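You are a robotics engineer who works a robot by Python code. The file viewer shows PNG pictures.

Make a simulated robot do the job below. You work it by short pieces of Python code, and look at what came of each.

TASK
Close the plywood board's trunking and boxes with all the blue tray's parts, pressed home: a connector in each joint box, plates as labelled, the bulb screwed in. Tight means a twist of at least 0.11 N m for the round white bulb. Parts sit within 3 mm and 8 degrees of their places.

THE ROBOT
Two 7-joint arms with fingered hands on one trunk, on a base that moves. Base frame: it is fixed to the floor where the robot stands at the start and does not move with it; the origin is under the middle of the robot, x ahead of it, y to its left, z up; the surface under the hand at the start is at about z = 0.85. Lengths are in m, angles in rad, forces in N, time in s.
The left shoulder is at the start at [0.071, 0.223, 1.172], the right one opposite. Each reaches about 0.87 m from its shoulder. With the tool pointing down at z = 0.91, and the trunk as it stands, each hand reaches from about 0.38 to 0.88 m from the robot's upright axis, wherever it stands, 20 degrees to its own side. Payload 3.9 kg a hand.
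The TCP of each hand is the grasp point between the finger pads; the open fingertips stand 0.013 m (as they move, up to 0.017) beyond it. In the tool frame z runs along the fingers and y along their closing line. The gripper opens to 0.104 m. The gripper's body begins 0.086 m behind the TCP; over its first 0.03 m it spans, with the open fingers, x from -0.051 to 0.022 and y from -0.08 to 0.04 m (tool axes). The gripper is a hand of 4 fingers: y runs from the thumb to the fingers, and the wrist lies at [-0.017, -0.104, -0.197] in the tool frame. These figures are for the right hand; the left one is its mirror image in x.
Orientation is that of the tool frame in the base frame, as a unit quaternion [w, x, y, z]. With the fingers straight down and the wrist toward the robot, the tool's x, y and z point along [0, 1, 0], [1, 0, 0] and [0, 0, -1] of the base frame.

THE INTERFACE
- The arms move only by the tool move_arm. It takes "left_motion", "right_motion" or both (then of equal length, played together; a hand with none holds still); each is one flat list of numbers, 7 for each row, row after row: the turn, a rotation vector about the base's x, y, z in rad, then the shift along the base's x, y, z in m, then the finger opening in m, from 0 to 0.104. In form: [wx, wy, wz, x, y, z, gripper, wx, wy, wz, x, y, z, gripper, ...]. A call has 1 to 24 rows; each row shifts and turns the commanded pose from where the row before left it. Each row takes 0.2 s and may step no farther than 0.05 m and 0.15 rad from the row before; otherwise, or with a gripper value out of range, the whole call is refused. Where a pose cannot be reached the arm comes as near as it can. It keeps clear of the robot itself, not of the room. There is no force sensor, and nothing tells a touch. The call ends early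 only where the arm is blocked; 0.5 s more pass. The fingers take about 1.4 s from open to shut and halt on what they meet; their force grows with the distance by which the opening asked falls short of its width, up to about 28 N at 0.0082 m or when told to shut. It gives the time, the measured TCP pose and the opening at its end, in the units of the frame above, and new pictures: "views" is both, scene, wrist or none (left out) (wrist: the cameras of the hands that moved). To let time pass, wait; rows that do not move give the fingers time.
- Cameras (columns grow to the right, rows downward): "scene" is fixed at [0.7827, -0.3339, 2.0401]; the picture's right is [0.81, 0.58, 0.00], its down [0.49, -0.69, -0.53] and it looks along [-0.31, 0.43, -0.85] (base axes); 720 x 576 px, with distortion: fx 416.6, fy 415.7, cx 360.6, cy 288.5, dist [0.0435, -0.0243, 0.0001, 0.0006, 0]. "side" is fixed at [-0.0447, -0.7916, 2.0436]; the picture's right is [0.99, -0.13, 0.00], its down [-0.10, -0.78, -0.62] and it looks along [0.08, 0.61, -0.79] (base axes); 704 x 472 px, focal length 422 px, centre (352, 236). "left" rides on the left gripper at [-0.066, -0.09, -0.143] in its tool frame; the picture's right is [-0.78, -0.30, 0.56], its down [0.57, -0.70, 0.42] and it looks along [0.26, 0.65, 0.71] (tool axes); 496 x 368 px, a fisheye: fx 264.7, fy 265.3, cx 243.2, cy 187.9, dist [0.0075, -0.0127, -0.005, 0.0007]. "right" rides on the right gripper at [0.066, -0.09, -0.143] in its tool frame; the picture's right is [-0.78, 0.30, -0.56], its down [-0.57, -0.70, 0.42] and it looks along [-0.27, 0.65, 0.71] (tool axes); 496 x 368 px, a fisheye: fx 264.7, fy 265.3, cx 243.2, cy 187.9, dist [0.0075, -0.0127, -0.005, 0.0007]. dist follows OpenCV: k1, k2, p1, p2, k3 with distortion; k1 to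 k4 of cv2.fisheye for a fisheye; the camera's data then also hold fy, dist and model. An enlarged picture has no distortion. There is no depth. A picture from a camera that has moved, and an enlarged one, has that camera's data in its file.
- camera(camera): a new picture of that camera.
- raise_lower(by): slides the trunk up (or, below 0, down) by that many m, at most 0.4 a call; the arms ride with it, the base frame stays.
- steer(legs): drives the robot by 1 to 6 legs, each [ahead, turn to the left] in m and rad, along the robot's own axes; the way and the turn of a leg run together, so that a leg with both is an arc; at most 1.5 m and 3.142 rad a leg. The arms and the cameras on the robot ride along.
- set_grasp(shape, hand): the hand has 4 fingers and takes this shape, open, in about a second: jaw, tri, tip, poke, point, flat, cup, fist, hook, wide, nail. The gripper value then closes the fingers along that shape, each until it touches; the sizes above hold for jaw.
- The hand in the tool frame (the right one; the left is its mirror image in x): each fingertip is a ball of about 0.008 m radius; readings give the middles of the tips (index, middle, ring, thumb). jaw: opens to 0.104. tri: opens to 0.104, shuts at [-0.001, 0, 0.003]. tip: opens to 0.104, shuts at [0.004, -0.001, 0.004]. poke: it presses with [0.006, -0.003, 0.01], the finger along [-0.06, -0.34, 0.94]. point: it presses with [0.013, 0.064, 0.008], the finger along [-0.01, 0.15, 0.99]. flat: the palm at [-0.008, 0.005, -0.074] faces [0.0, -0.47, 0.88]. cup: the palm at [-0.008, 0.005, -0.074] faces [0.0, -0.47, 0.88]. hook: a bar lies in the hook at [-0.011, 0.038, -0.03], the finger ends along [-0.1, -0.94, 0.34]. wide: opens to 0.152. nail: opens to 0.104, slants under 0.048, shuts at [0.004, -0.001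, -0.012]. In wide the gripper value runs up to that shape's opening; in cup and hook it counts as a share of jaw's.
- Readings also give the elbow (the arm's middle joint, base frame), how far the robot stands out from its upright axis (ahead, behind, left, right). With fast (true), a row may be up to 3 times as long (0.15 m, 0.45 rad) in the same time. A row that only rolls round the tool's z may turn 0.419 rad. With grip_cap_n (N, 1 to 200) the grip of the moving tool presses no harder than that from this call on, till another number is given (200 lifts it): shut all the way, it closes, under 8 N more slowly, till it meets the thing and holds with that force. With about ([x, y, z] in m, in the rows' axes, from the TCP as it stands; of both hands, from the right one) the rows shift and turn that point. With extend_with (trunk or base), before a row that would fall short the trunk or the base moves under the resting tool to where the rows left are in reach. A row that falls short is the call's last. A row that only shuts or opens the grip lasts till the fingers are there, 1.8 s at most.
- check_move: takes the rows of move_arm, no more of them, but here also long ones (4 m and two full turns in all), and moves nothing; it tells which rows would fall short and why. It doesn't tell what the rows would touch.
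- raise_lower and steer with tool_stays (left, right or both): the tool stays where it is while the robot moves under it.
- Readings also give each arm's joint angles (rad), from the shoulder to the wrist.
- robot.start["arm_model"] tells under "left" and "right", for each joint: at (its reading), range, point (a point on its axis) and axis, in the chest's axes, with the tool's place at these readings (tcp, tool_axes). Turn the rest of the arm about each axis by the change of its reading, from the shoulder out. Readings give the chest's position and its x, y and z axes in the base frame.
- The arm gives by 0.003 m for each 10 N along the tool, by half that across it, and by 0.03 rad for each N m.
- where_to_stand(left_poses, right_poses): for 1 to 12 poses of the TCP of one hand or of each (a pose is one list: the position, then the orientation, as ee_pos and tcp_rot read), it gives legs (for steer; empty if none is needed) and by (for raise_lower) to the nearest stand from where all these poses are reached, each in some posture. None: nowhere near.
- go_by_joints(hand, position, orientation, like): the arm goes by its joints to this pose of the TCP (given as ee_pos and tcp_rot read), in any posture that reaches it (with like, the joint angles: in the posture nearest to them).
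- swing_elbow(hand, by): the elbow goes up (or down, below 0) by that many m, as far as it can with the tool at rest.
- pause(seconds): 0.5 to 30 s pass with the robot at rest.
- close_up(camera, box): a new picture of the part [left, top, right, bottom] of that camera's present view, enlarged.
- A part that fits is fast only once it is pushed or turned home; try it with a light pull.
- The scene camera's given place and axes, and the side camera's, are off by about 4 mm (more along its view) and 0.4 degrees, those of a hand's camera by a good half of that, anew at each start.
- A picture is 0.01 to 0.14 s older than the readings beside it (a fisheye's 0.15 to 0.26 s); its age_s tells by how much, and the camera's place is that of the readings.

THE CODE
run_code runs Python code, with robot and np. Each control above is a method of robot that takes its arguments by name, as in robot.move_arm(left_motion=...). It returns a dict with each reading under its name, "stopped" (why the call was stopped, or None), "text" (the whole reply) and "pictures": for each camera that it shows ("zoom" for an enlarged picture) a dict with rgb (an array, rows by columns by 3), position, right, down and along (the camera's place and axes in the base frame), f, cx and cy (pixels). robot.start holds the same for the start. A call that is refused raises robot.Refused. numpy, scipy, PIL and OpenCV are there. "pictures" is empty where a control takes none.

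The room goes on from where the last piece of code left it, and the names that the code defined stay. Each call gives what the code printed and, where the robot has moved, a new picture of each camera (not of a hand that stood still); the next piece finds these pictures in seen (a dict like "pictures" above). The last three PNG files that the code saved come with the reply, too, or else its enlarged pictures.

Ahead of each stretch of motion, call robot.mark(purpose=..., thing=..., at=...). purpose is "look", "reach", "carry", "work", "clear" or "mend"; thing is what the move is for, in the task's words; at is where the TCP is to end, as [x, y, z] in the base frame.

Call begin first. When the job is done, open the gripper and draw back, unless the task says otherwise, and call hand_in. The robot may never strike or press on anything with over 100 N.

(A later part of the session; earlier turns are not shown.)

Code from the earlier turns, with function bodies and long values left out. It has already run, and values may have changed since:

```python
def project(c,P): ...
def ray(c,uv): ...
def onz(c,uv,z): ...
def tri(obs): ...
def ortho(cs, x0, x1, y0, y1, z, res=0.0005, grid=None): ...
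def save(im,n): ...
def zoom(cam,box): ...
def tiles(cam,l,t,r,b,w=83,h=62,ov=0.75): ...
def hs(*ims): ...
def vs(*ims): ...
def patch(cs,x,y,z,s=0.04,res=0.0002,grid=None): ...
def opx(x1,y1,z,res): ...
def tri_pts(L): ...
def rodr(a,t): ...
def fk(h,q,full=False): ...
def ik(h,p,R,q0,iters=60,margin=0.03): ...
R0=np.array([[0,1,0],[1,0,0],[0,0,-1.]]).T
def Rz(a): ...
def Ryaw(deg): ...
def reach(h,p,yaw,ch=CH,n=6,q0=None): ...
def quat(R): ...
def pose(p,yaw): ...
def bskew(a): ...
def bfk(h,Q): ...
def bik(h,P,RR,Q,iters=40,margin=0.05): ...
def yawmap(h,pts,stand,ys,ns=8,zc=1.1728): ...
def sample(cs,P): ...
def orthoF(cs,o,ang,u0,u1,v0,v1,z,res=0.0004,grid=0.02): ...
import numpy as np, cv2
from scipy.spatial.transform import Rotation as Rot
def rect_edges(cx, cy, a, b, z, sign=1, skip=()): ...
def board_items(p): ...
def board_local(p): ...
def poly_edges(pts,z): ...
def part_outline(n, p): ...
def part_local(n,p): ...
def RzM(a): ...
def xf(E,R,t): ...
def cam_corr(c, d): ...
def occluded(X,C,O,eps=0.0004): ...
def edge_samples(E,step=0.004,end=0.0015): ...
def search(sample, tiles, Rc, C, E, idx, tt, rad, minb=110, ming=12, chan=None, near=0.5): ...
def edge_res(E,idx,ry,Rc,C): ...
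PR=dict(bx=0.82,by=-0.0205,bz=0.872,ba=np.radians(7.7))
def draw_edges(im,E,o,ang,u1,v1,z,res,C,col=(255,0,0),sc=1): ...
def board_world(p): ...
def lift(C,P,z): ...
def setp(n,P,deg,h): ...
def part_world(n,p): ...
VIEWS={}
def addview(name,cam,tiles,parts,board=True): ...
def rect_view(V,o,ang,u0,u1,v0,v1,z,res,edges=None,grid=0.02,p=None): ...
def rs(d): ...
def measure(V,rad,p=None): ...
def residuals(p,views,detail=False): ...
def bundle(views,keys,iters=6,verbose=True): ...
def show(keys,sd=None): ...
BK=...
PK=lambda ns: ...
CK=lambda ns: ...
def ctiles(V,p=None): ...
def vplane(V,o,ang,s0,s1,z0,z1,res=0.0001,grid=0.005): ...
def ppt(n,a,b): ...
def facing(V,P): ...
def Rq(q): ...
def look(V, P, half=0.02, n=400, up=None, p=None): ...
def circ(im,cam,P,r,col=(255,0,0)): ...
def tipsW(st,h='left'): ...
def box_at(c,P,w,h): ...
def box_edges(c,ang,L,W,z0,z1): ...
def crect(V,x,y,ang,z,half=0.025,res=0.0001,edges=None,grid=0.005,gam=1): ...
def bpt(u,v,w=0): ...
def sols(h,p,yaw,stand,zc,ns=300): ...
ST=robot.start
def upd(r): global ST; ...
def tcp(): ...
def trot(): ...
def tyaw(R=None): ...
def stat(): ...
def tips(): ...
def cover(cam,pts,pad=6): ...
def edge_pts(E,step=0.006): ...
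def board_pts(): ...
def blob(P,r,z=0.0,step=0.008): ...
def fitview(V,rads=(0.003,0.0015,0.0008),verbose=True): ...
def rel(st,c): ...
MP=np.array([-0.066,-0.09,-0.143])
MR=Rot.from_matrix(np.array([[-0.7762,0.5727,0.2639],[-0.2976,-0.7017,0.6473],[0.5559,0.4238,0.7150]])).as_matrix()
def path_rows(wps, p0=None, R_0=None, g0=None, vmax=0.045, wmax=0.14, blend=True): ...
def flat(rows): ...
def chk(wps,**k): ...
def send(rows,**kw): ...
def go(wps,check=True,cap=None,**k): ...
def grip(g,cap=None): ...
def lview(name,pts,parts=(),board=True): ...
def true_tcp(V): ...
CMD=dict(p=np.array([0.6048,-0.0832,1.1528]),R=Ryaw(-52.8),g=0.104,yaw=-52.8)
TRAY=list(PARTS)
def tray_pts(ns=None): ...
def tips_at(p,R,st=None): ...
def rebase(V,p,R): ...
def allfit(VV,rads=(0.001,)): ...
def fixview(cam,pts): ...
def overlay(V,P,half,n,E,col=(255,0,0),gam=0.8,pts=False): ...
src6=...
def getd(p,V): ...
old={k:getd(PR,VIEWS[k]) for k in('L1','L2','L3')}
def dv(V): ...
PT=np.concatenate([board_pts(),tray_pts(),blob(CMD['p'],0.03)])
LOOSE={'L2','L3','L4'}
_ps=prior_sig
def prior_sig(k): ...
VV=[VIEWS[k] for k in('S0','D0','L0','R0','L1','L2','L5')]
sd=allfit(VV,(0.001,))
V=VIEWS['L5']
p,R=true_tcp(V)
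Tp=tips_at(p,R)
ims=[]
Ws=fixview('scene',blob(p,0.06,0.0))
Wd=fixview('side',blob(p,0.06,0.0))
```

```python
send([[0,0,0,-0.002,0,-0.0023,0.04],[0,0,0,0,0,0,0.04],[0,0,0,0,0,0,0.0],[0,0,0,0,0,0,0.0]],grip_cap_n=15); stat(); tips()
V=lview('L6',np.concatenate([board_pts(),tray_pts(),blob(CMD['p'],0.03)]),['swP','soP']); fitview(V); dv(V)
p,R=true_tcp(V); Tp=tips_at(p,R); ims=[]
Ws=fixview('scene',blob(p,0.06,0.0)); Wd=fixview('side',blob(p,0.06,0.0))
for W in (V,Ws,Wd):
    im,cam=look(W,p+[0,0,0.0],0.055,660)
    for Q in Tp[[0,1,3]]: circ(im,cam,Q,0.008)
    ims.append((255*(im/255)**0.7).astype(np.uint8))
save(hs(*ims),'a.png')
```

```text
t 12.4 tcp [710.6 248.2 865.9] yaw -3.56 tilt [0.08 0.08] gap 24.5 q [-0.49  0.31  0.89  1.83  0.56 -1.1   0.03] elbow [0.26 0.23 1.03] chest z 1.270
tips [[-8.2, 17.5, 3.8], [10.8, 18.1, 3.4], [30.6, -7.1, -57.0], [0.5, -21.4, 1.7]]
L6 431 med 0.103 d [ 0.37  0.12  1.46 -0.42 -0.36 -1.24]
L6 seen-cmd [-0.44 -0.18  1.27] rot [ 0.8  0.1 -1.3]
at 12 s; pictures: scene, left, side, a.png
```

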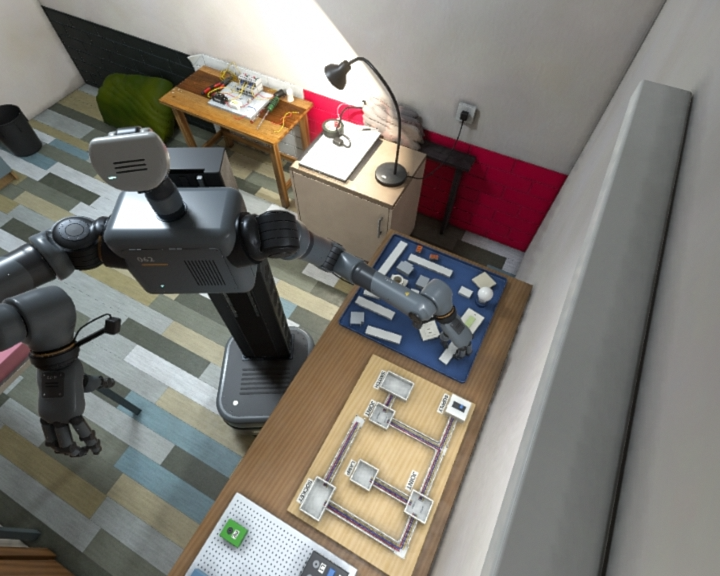

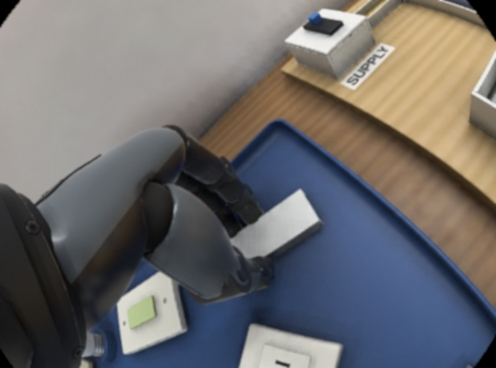

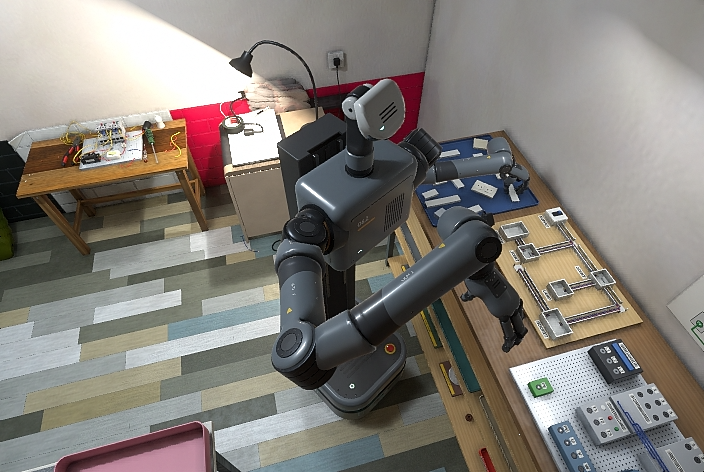

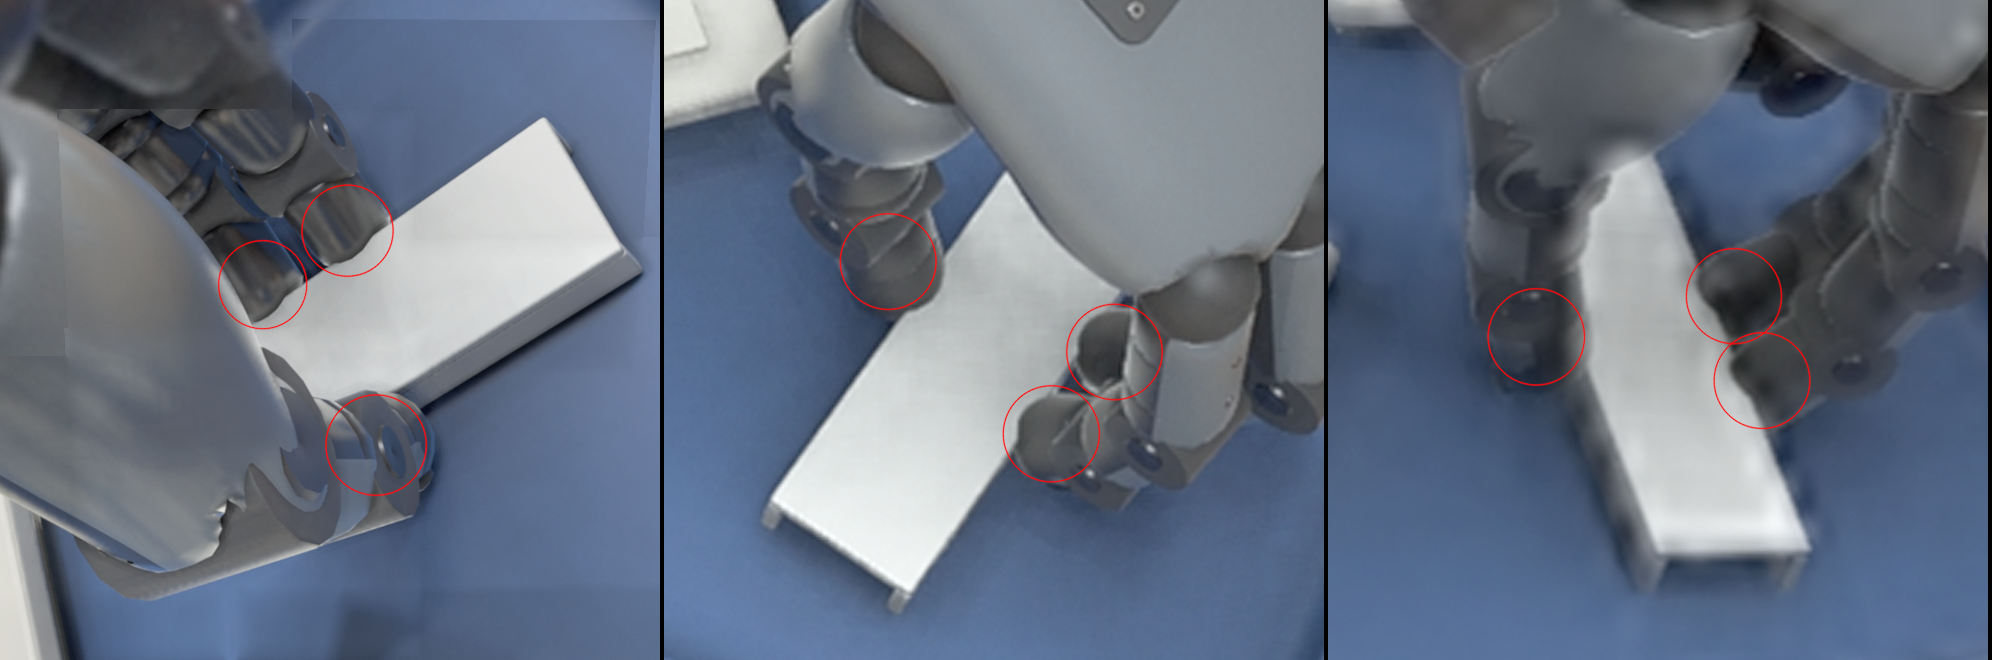

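```python
src7=r'''
def path_rows(wps,p0=None,R_0=None,g0=None,vmax=0.045,wmax=0.14,blend=True,rest=1):
    p0=CMD['p'] if p0 is None else p0; R_0=CMD['R'] if R_0 is None else R_0
    y0=tyaw(R_0); y0+=360*round((CMD['yaw']-y0)/360)
    def tl(R,y): return Rot.from_matrix(Rz(-np.radians(y))@R@R0.T).as_rotvec()
    K=[np.r_[p0,np.radians(y0),tl(R_0,y0)]]; T=[0]; G=[]
    for w in wps:
        if np.isscalar(w[1]): y=w[1]; t=np.zeros(3)
        else:
            Rw=w[1]; y=tyaw(Rw); yref=w[4] if len(w)>4 else np.degrees(K[-1][3]); y+=360*round((yref-y)/360); t=tl(Rw,y)
        k=np.r_[w[0],np.radians(y),t]; d=k-K[-1]; v=w[3] if (len(w)>3 and w[3]) else vmax
        T.append(T[-1]+max(np.linalg.norm(d[:3])/v,(abs(d[3])+np.linalg.norm(d[4:7]))/wmax,0.3)); K.append(k); G.append(w[2])
    K=np.array(K); T=np.array(T); pad=0.6 if (blend and T[-1]>1.5) else 0.0
    n=int(np.ceil(T[-1]+2*pad-1e-6)); ts=np.linspace(-pad,T[-1]+pad,n+1)
    S=np.array([np.mean([[np.interp(t+e,T,K[:,j]) for j in range(7)] for e in np.linspace(-pad,pad,9)],0) for t in ts])
    Rs=[Rz(s[3])@Rot.from_rotvec(s[4:7]).as_matrix()@R0 for s in S]; Rs[0]=R_0
    gs=[G[int(np.clip(np.searchsorted(T,(ts[i]+ts[i+1])/2)-1,0,len(G)-1))] for i in range(n)]; gs[-1]=G[-1]
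    rows=[list(Rot.from_matrix(Rs[i+1]@Rs[i].T).as_rotvec())+list(S[i+1,:3]-S[i,:3])+[gs[i]] for i in range(n)]
    rows+=[[0,0,0,0,0,0,G[-1]]]*rest
    return rows,S[-1],Rs[-1]
def local_edges(n):
    o,h=part_outline(n,PR); return np.array(poly_edges(o,0.0),float)
def finger_mask(X,C,p,R,rad=0.0105):
    # True where the ray from X to the camera passes close to a finger
    T=np.array(ST['left_fingertips']); caps=[]
    for i in (0,1):
        a=T[i]; b=a+[0,0.020,-0.018]; caps+=[(a,b,rad),(b,np.array([a[0],0.03,-0.07]),0.012)]
    a=T[3]; b=a+[0,-0.004,-0.04]; caps+=[(a,b,0.0115),(b,np.array([0,-0.035,-0.085]),0.018),(np.array([0.01,0.02,-0.075]),np.array([0.01,-0.07,-0.15]),0.034)]
    D=C-X; D=D/np.linalg.norm(D,axis=1,keepdims=True); m=np.zeros(len(X),bool)
    for a,b,r in caps:
        for s in np.linspace(0,1,7):
            Q=p+R@(a+(b-a)*s); t=np.maximum(((Q-X)*D).sum(1),0); m|=np.linalg.norm(X+t[:,None]*D-Q,axis=1)<r
    return m
def fit_pose(n,views,R,t,rads=(0.003,0.0015,0.0008,0.0006),hand=None,sig=(0.05,0.05,0.1,0.003,0.003,0.003),El=None,chan=(0.15,0.25,0.6),minb=90,ming=8,occ=True,verbose=True):
    El=local_edges(n) if El is None else El; sig=np.array(sig); x=np.zeros(6); Ri,ti=R.copy(),t.copy()
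    def W(x): return xf(El,Rot.from_rotvec(x[:3]).as_matrix()@Ri,ti+x[3:])
    cams=[cam_corr(V['tiles'][0],getd(PR,V)) for V in views]
    _,_,O=board_local(PR); Rb=RzM(PR['ba']); tb=bpt(0,0)
    for rad in rads:
        E=W(x); obs=[]
        for V,(Rc,C) in zip(views,cams):
            idx,tt=edge_samples(E,0.0025,0.001); X=E[idx,0]+(E[idx,1]-E[idx,0])*tt[:,None]
            keep=np.ones(len(idx),bool)
            if hand is not None: keep&=~finger_mask(X,C,*hand)
            if occ: keep&=~occluded((X-tb)@Rb,Rb.T@(C-tb),O,0.0)
            idx,tt=idx[keep],tt[keep]
            if len(idx)==0: obs.append((idx,np.zeros((0,3)),np.zeros(0))); continue
            ok,ry,so,dist=search(sample,V['tiles'],Rc,C,E,idx,tt,rad,minb=minb,ming=ming,chan=list(chan))
            obs.append((idx[ok],ry[ok],np.sqrt(0.0001**2+(0.4*dist[ok]/V['tiles'][0]['f'])**2)))
        def F(x):
            E=W(x); return np.concatenate([edge_res(E,i,r,Rc,C)/s for (i,r,s),(Rc,C) in zip(obs,cams) if len(i)]+[np.zeros(0)])
        for it in range(10):
            r=F(x); J=np.stack([(F(x+1e-6*e)-r)/1e-6 for e in np.eye(6)],1); w=0.3/(1+(r/max(1.5,rad/0.0004*(1-it/10)))**2)
            H=J.T@(J*w[:,None])+np.diag(1/sig**2); x=x-np.linalg.solve(H,J.T@(w*r)+x/sig**2)
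    E=W(x); sd=np.sqrt(np.diag(np.linalg.inv(H)))
    for V,(i,r,s),(Rc,C) in zip(views,obs,cams): V['pobs']=r
    if verbose: print(' fit',n,[(V['cam'],np.bincount(i,minlength=len(El)).tolist(),round(1e3*float(np.median(np.abs(edge_res(E,i,r,Rc,C)))),2) if len(i) else None) for V,(i,r,s),(Rc,C) in zip(views,obs,cams)],'moved deg',np.degrees(x[:3]).round(2),'mm',(x[3:]*1e3).round(2),'sd',np.degrees(sd[:3]).round(2),(sd[3:]*1e3).round(2))
    return Rot.from_rotvec(x[:3]).as_matrix()@Ri,ti+x[3:]
def show_pose(n,views,R,t,half=None,extra=None,name='a.png',El=None,npx=620):
    El=local_edges(n) if El is None else El; E=xf(El,R,t); half=half or max(0.04,np.abs(El[:,0]).max()+0.015); ims=[]
    for V in views:
        im=overlay(V,t,half,npx,E); _,cam=look(V,t,half,8); cam=dict(cam,f=cam['f']*npx/8,cx=npx/2,cy=npx/2)
        Rc,C=cam_corr(V['tiles'][0],getd(PR,V))
        if len(V.get('pobs',[])):
            for uv in project(cam,C+V['pobs']@Rc.T): cv2.circle(im,tuple(int(v*16) for v in uv),28,(0,190,0),1,cv2.LINE_AA,4)
        ims.append(im)
    save(hs(*ims),name)
def seat(n):
    # pose of the part's top face when home: (u,v,w,angle in the board frame, symmetry in degrees)
    boxes,runs,fits=board_items(PR); hb=PR['hb']
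    if len(n)==1:
        ax,c,a,b=runs[n]; return ((a+b)/2,c,PR['hc']+0.002,0,180) if ax==0 else (c,(a+b)/2,PR['hc']+0.002,90,180)
    return {'jl1':boxes['J2'][:2]+(hb+0.006,0,90),'jl2':boxes['J1'][:2]+(hb+0.006,0,90),'lampP':boxes['lamp'][:2]+(hb+0.006,0,90),'swP':boxes['switch'][:2]+(hb+0.006,0,180),'soP':boxes['socket'][:2]+(hb+0.006,90,180),
            'teeP':fits['tee']+(PR['hf'],180,360),'elbowP':fits['elbow']+(PR['hf'],90,360),'capP':fits['cap']+(PR['hf'],-90,360),'c1':boxes['J2'][:2]+(0.014,90,180),'c2':boxes['J1'][:2]+(0.014,90,180)}[n]
def seat_pose(n,Rnear):
    u,v,w,a,sym=seat(n); a0=np.degrees(np.arctan2(Rnear[1,0],Rnear[0,0])); a+=np.degrees(PR['ba']); a+=sym*round((a0-a)/sym)
    return RzM(np.radians(a)),bpt(u,v,w)
def seat_err(n,R,t):
    Rs,ts=seat_pose(n,R); Rb=RzM(PR['ba'])
    print(' ',n,'off seat (u,v,w) mm',(Rb.T@(t-ts)*1e3).round(2),'rot (u,v,w) deg',np.degrees(Rb.T@Rot.from_matrix(R@Rs.T).as_rotvec()).round(2))
def hand_for(n,yaw,dz):
    # hand pose that puts the held part dz over its seat, hand yaw near yaw
    Rh,th=HELD; Rs,ts=seat_pose(n,Ryaw(yaw)@Rh); R=Rs@Rh.T
    return ts+[0,0,dz]-R@th,R
VN=[6]
def nview(pts,parts=(),board=True,hide=(),rads=(0.003,0.0015,0.0008)):
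    VN[0]+=1; V=lview('L%d'%VN[0],pts,parts,board); V['hide']=list(hide)+DONE_TAGS; fitview(V,rads); dv(V); return V
DONE_TAGS=[]
def measure_held(n,parts=(),hide=(),fixed=True,**k):
    global HELD,LASTV
    Rh,th=HELD; t=CMD['p']+CMD['R']@th; R=CMD['R']@Rh
    pe=edge_pts(xf(local_edges(n),R,t))
    V=nview(np.concatenate([board_pts(),pe,blob(t,0.02)]+([tray_pts(list(parts))] if parts else [])),parts,hide=list(hide))
    p,Rt=true_tcp(V); views=[V]+([fixview('scene',pe),fixview('side',pe)] if fixed else [])
    R,t=fit_pose(n,views,Rt@Rh,p+Rt@th,hand=(p,Rt),**k); LASTV=views
    show_pose(n,views,R,t,El=k.get('El'))
    HELD=(CMD['R'].T@R,CMD['R'].T@(t-CMD['p']))
    print('  in hand',(HELD[1]*1e3).round(2),'tilt deg',np.degrees(np.arcsin(HELD[0][:2,2])).round(2))
    return R,t
'''
exec(src7)
TRAY.remove('E')
R=RzM(PR['E.a']); t=np.array([CMD['p'][0]-0.002,PR['E.y'],PR['tz']+0.01])
R,t=fit_pose('E',[V,Ws,Wd],R,t,hand=true_tcp(V),chan=(0.5,0.4,0.1))
HELD=(CMD['R'].T@R,CMD['R'].T@(t-CMD['p'])); print(HELD)
p,Rh=hand_for('E',-82.3,0.026)
robot.mark(purpose='carry',thing='93 mm trunking lid',at=list(map(float,hand_for('E',-82.3,0)[0])))
up=CMD['p']+[0,0,0.03]
go([(up,CMD['yaw'],0.0,0.02),(up+[0,-0.05,0.055],CMD['yaw']-10,0.0),(p+[0,0.03,0.04],-78,0.0),(p+[0,0,0.012],Rh,0.0,0.03),(p,Rh,0.0,0.012)])
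R,t=measure_held('E',hide=['E']); seat_err('E',R,t); tips()
```

```text
fit E [('left', [0, 6, 10, 4], 0.04), ('scene', [0, 6, 10, 4], 0.06), ('side', [0, 1, 10, 5], 0.22)] moved deg [-0.46  0.72  0.5 ] mm [ 1.13 -0.94 -0.55] sd [0.74 0.61 0.37] [0.23 0.09 0.51]
(array([[ 0.9999, -0.0077,  0.0089],
       [-0.0078, -0.9999,  0.012 ],
       [ 0.0088, -0.012 , -0.9999]]), array([-0.0003, -0.0008,  0.0023]))
t 16.0 tcp [ 776.5 -184.5  907.9] yaw -82.78 tilt [-0.66 -0.39] gap 23.4 q [ 0.26  0.74  0.17  1.38  1.1  -1.28 -0.72] elbow [0.47 0.1  1.08] chest z 1.272
   read-cmd [1.5 1.5 0.3] dyaw -0.02
L7 501 med 0.039 d [ 1.    3.46 -2.3  -0.25  0.6  -0.38]
L7 seen-cmd [0.36 0.65 0.17] rot [ 0.1  4.3 -0.4]
 fit E [('left', [0, 4, 10, 3], 0.1), ('scene', [0, 3, 10, 3], 0.19), ('side', [0, 5, 10, 4], 0.14)] moved deg [0.25 0.82 1.09] mm [ 0.24  0.02 -1.06] sd [0.59 0.75 0.32] [0.08 0.2  0.5 ]
  in hand [ 0.32 -1.45  3.16] tilt deg [1.54 1.06]
  E off seat (u,v,w) mm [ 0.67  0.58 25.11] rot (u,v,w) deg [0.39 1.03 1.06]
tips [[-8.2, 17.5, 3.8], [10.8, 17.2, 3.9], [29.8, -5.3, -64.2], [0.5, -21.4, 1.7]]
at 16 s; pictures: scene, left, side, a.png
```

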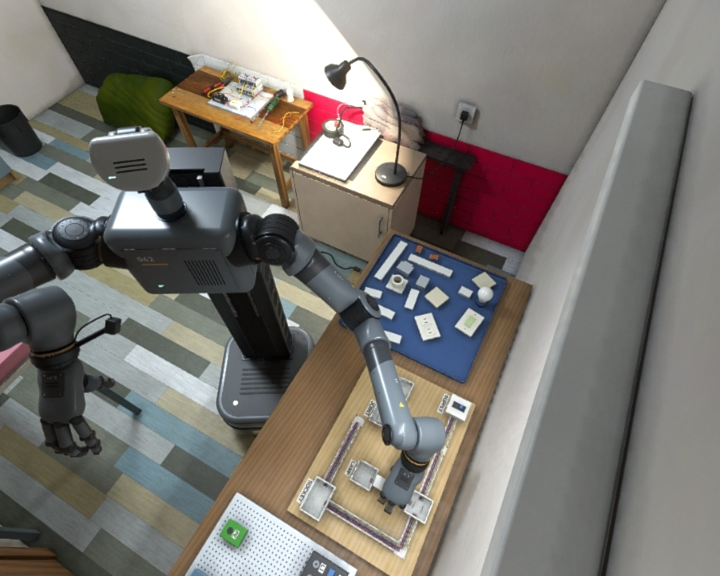

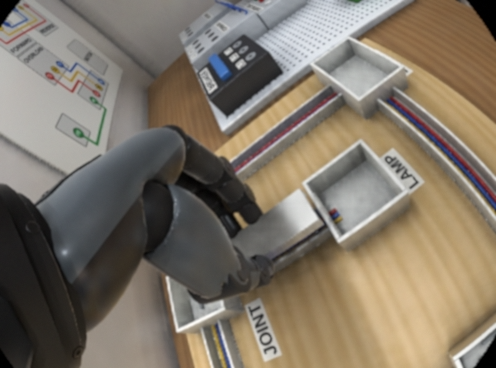

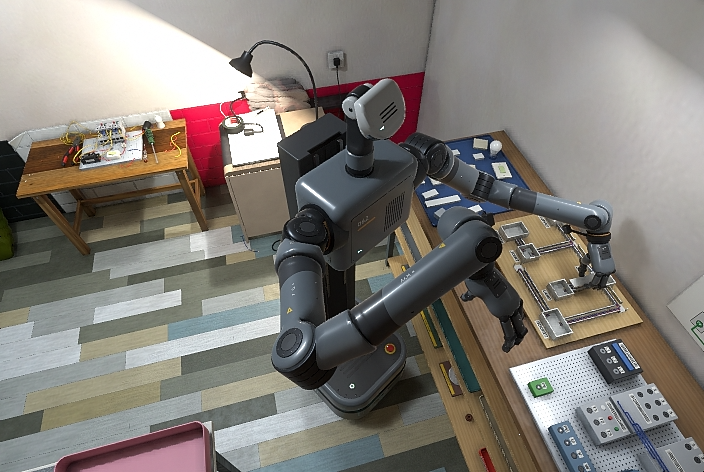

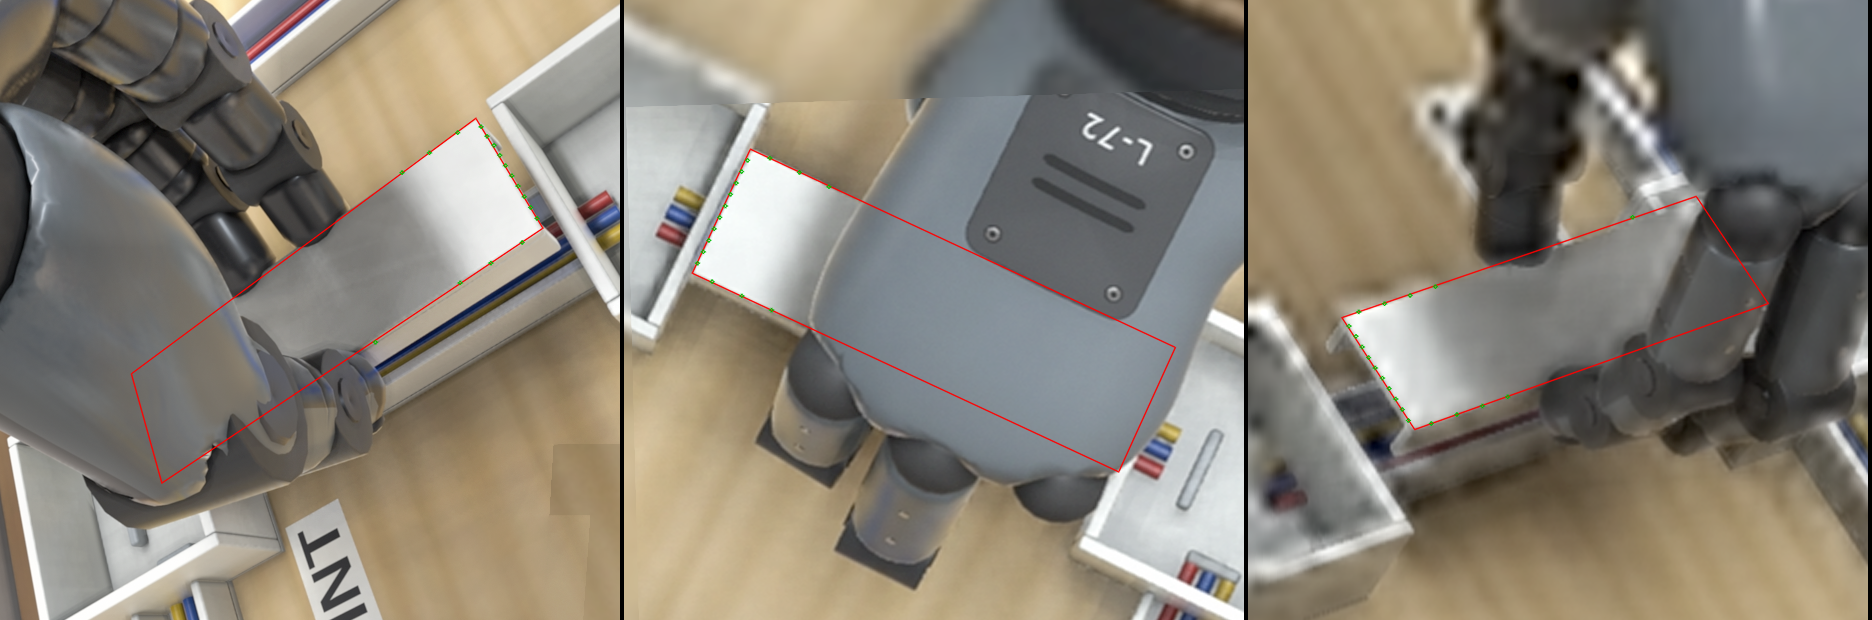

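```python
def edge_samples(E,step=0.004,end=0.0015):
    idx=[]; tt=[]; nmax=14 if step>=0.004 else 90
    for i,e in enumerate(E):
        L=np.linalg.norm(e[1]-e[0])
        if L<2*end+0.001: ts=[0.5]
        else:
            n=int(min(nmax,max(1,round((L-2*end)/step)))); ts=(end+(np.arange(n)+0.5)/n*(L-2*end))/L
        idx+=[i]*len(ts); tt+=list(ts)
    return np.array(idx),np.array(tt)
src7=src7.replace("edge_samples(E,0.0025,0.001)","edge_samples(E,0.0015,0.001)").replace("chan=(0.15,0.25,0.6),minb=90,ming=8","chan=(0.0,0.1,0.9),minb=85,ming=7")
_h,_v,_d=HELD,VN,DONE_TAGS; exec(src7); HELD,VN,DONE_TAGS=_h,_v,_d
V=LASTV[0]
R,t=fit_pose('E',LASTV,R,t,hand=true_tcp(V),rads=(0.001,0.0007,0.0006)); seat_err('E',R,t); show_pose('E',LASTV,R,t)
R1,t1=fit_pose('E',LASTV[:1],R,t,hand=true_tcp(V),rads=(0.001,0.0007,0.0006)); seat_err('E',R1,t1)
R2,t2=fit_pose('E',LASTV[1:],R,t,hand=true_tcp(V),rads=(0.001,0.0007,0.0006)); seat_err('E',R2,t2)
```

```text
fit E [('left', [0, 21, 17, 14], 0.1), ('scene', [0, 14, 17, 13], 0.11), ('side', [0, 23, 17, 18], 0.08)] moved deg [-0.43  0.62  0.02] mm [-0.03 -0.   -0.51] sd [0.3  0.4  0.18] [0.06 0.11 0.24]
  E off seat (u,v,w) mm [ 0.65  0.58 24.6 ] rot (u,v,w) deg [0.05 1.7  1.07]
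 fit E [('left', [0, 20, 17, 14], 0.08)] moved deg [ 0.38  0.14 -0.08] mm [-0.21  0.27  0.52] sd [1.36 0.83 0.4 ] [0.42 1.32 2.26]
  E off seat (u,v,w) mm [ 0.47  0.88 25.12] rot (u,v,w) deg [0.45 1.79 1.  ]
 fit E [('scene', [0, 14, 17, 13], 0.04), ('side', [0, 22, 17, 18], 0.05)] moved deg [-0.02 -0.82 -0.51] mm [ 0.33 -0.26  0.46] sd [0.65 1.11 0.45] [0.11 0.32 0.86]
  E off seat (u,v,w) mm [ 0.94  0.28 25.06] rot (u,v,w) deg [-0.08  0.89  0.56]
at 16 s; pictures: a.png
```

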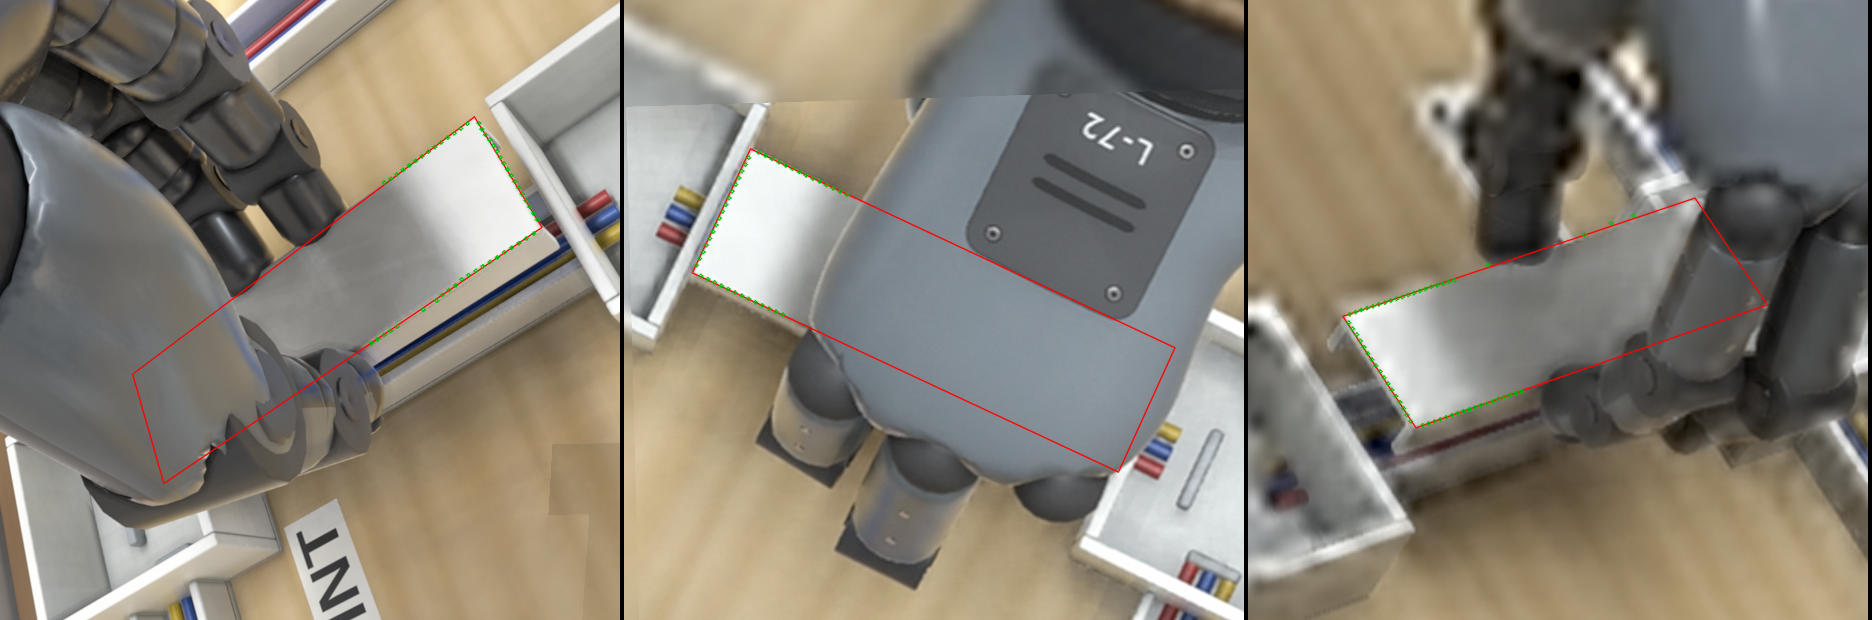

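```python
def avg_pose(L):
    return Rot.from_matrix([r for r,_ in L]).mean().as_matrix(),np.mean([t for _,t in L],0)
def set_held(R,t):
    global HELD
    HELD=(CMD['R'].T@R,CMD['R'].T@(t-CMD['p']))
set_held(*avg_pose([(R,t),(R2,t2)]))
p1,Rh=hand_for('E',-82.3,0.0235); p2,_=hand_for('E',-82.3,0.0095)
go([(p1,Rh,0.0,0.002),(p2,Rh,0.0,0.006)],rest=2,blend=False)
R,t=measure_held('E',hide=['E']); seat_err('E',R,t); tips()
R2,t2=fit_pose('E',LASTV[1:],R,t,hand=true_tcp(LASTV[0]),rads=(0.001,0.0007,0.0006)); seat_err('E',R2,t2)
```

```text
t 17.3 tcp [ 773.9 -187.2  891.9] yaw -83.59 tilt [-0.46 -1.98] gap 23.4 q [ 0.24  0.73  0.16  1.38  1.08 -1.24 -0.76] elbow [0.47 0.1  1.07] chest z 1.272
   read-cmd [-0.2 -0.6 -0.3] dyaw 0.00
L8 462 med 0.039 d [ 1.44 -1.58  0.27 -0.3  -0.09 -0.04]
L8 seen-cmd [ 0.17 -0.1   0.23] rot [-1.8 -1.1 -0.4]
 fit E [('left', [0, 24, 17, 18], 0.03), ('scene', [5, 11, 17, 13], 0.16), ('side', [0, 25, 1, 14], 0.09)] moved deg [-0.45 -0.24 -0.43] mm [-0.18 -0.88  0.16] sd [0.26 0.39 0.16] [0.05 0.09 0.22]
  in hand [ 0.34 -0.32  3.06] tilt deg [1.57 0.07]
  E off seat (u,v,w) mm [-0.13 -0.97  9.89] rot (u,v,w) deg [-0.59 -0.22 -0.45]
tips [[-8.2, 17.5, 3.8], [10.8, 17.2, 3.9], [29.8, -5.3, -64.2], [0.5, -21.4, 1.7]]
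 fit E [('scene', [5, 11, 17, 13], 0.05), ('side', [0, 26, 0, 15], 0.02)] moved deg [ 0.31 -0.65 -0.12] mm [-0.01  0.26 -0.65] sd [0.74 1.2  0.33] [0.09 0.23 0.73]
  E off seat (u,v,w) mm [-0.1  -0.72  9.25] rot (u,v,w) deg [-0.36 -0.91 -0.58]
at 17 s; pictures: scene, left, side, a.png
```

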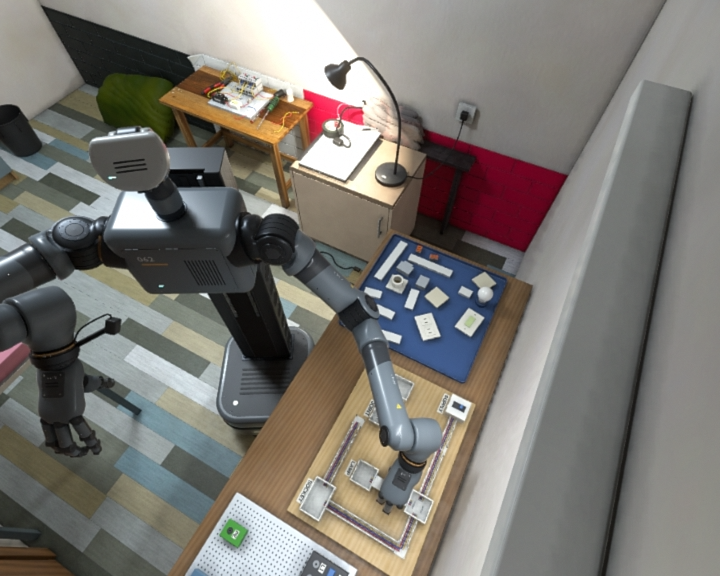

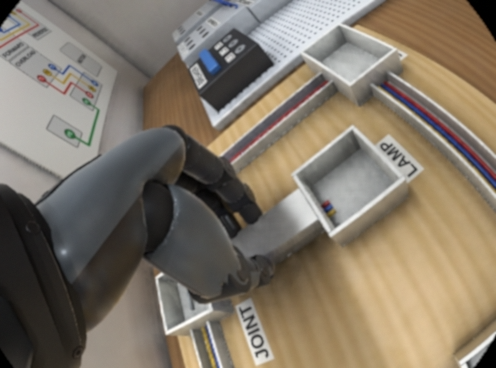

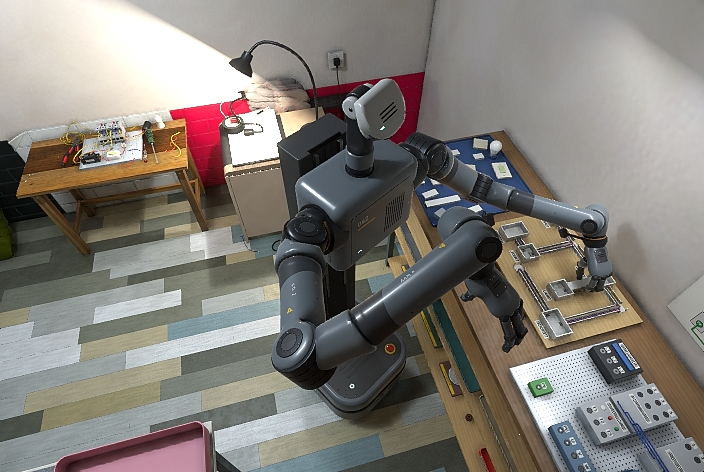

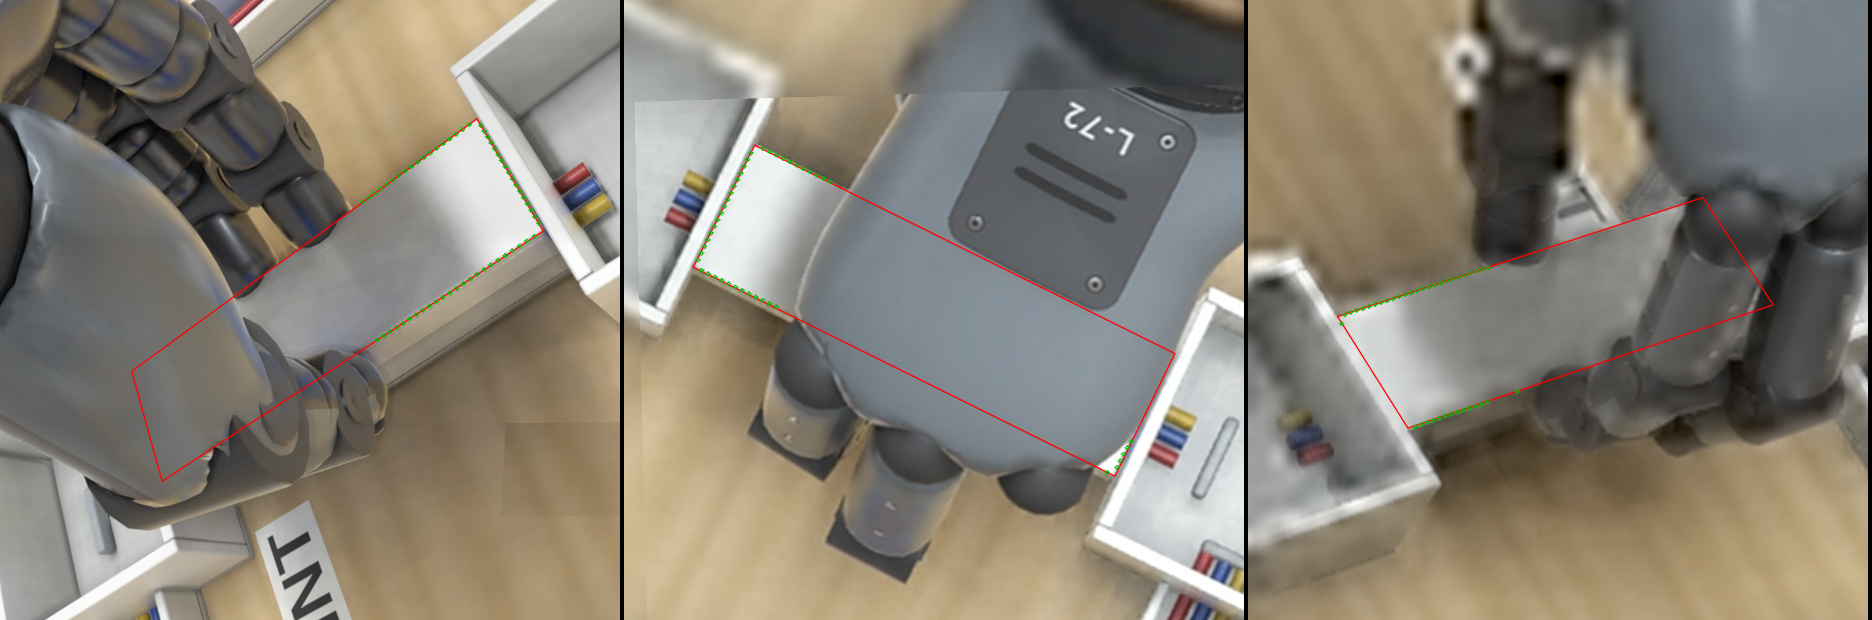

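```python
set_held(*avg_pose([(R,t),(R2,t2)]))
p1,Rh=hand_for('E',-82.3,0.009); p2,_=hand_for('E',-82.3,0.002)
go([(p1,Rh,0.0,0.001),(p2,Rh,0.0,0.004)],rest=2,blend=False)
R,t=measure_held('E',hide=['E']); seat_err('E',R,t); tips()
```

```text
t 18.5 tcp [ 774.  -186.3  885.2] yaw -83.12 tilt [-0.15 -1.27] gap 23.4 q [ 0.25  0.72  0.15  1.36  1.08 -1.24 -0.76] elbow [0.47 0.1  1.07] chest z 1.272
   read-cmd [-0.2 -0.6  0.5] dyaw -0.05
L9 443 med 0.036 d [ 4.95 -1.78 -2.75 -0.41 -0.3  -0.31]
L9 seen-cmd [ 0.07 -0.12  0.57] rot [-5.8  1.3 -0.2]
 fit E [('left', [0, 25, 0, 18], 0.06), ('scene', [0, 12, 17, 12], 0.04), ('side', [0, 34, 0, 14], 0.05)] moved deg [ 0.65  0.51 -0.18] mm [-0.08  0.19  0.51] sd [0.25 0.32 0.14] [0.09 0.08 0.16]
  in hand [ 0.36 -0.5   2.3 ] tilt deg [1.77 0.58]
  E off seat (u,v,w) mm [-0.01  0.05  3.08] rot (u,v,w) deg [ 0.4   0.54 -0.19]
tips [[-8.2, 17.5, 3.8], [10.8, 17.2, 3.9], [29.8, -5.3, -64.2], [0.5, -21.4, 1.7]]
at 19 s; pictures: scene, left, side, a.png
```

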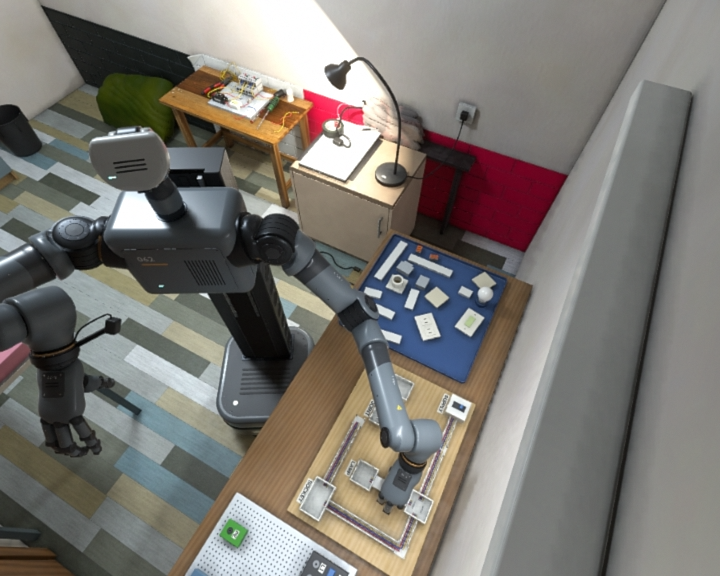

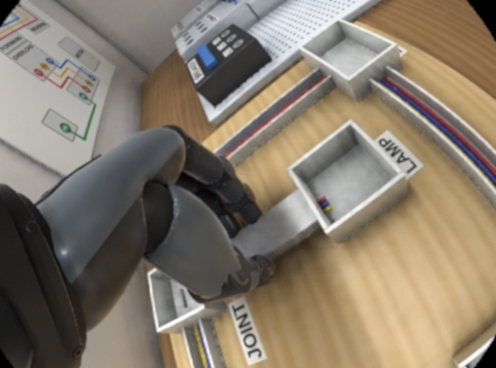

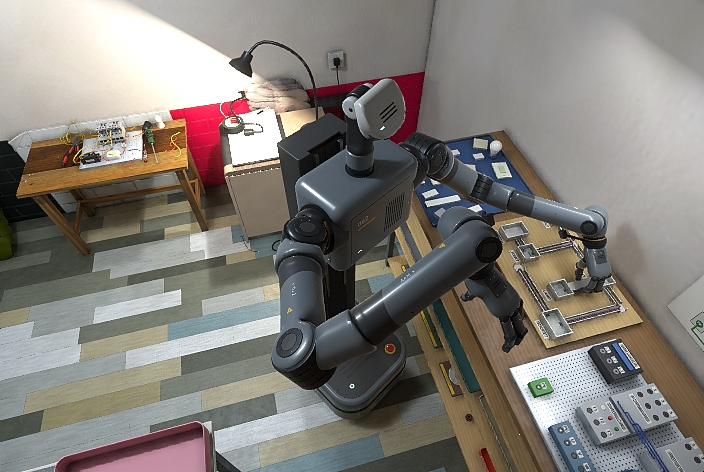

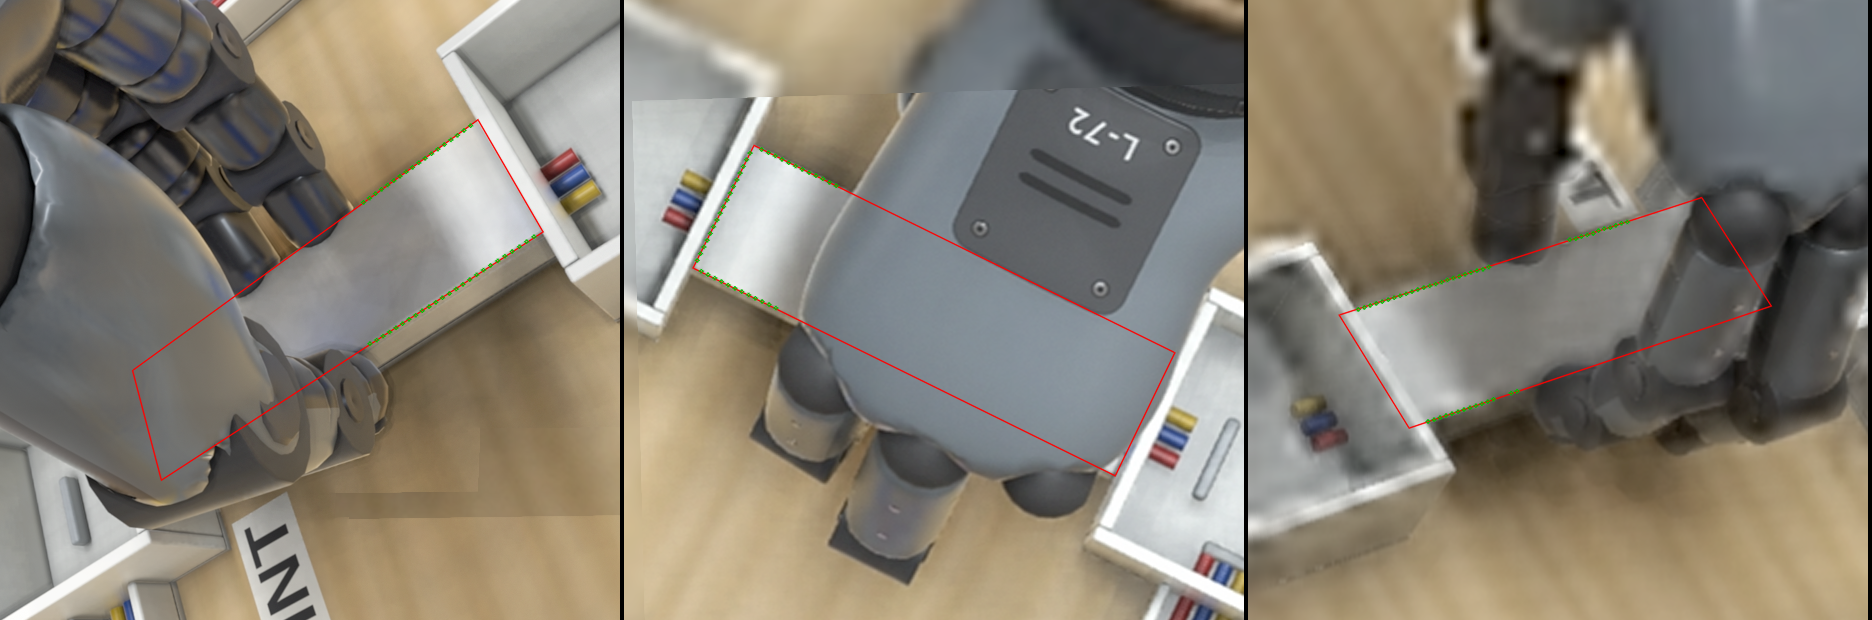

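```python
robot.mark(purpose='work',thing='93 mm trunking lid, pressed home',at=list(map(float,CMD['p']-[0,0,0.005])))
go([(CMD['p']-[0,0,0.006],CMD['R'],0.0,0.002)],rest=2,blend=False)
Rh,th=HELD; HELD=(Rh,th-[0,0,0.002])
R,t=measure_held('E',hide=['E']); seat_err('E',R,t); tips()
```

```text
t 19.6 tcp [ 774.2 -185.9  882.1] yaw -83.12 tilt [-0.15 -1.27] gap 23.4 q [ 0.25  0.72  0.15  1.35  1.08 -1.23 -0.76] elbow [0.47 0.09 1.07] chest z 1.270
   read-cmd [ 0.  -0.2  3.4] dyaw -0.05
L10 436 med 0.041 d [ 5.67 -5.34 -1.16 -2.47 -1.82 -2.63]
L10 seen-cmd [ 0.13 -0.28  4.01] rot [-7.5 -2.2 -0.2]
 fit E [('left', [0, 25, 0, 18], 0.06), ('scene', [0, 12, 17, 13], 0.04), ('side', [0, 33, 0, 15], 0.04)] moved deg [-0.09 -0.07  0.71] mm [-0.09  0.29 -1.67] sd [0.25 0.32 0.13] [0.09 0.07 0.16]
  in hand [ 0.45 -0.5  -2.04] tilt deg [1.64 0.03]
  E off seat (u,v,w) mm [-0.01  0.07  1.43] rot (u,v,w) deg [-0.15  0.41  0.51]
tips [[-8.2, 17.5, 3.8], [11.2, 17.4, 3.4], [30.1, -4.3, -64.0], [0.5, -21.4, 1.7]]
at 20 s; pictures: scene, side, a.png
```

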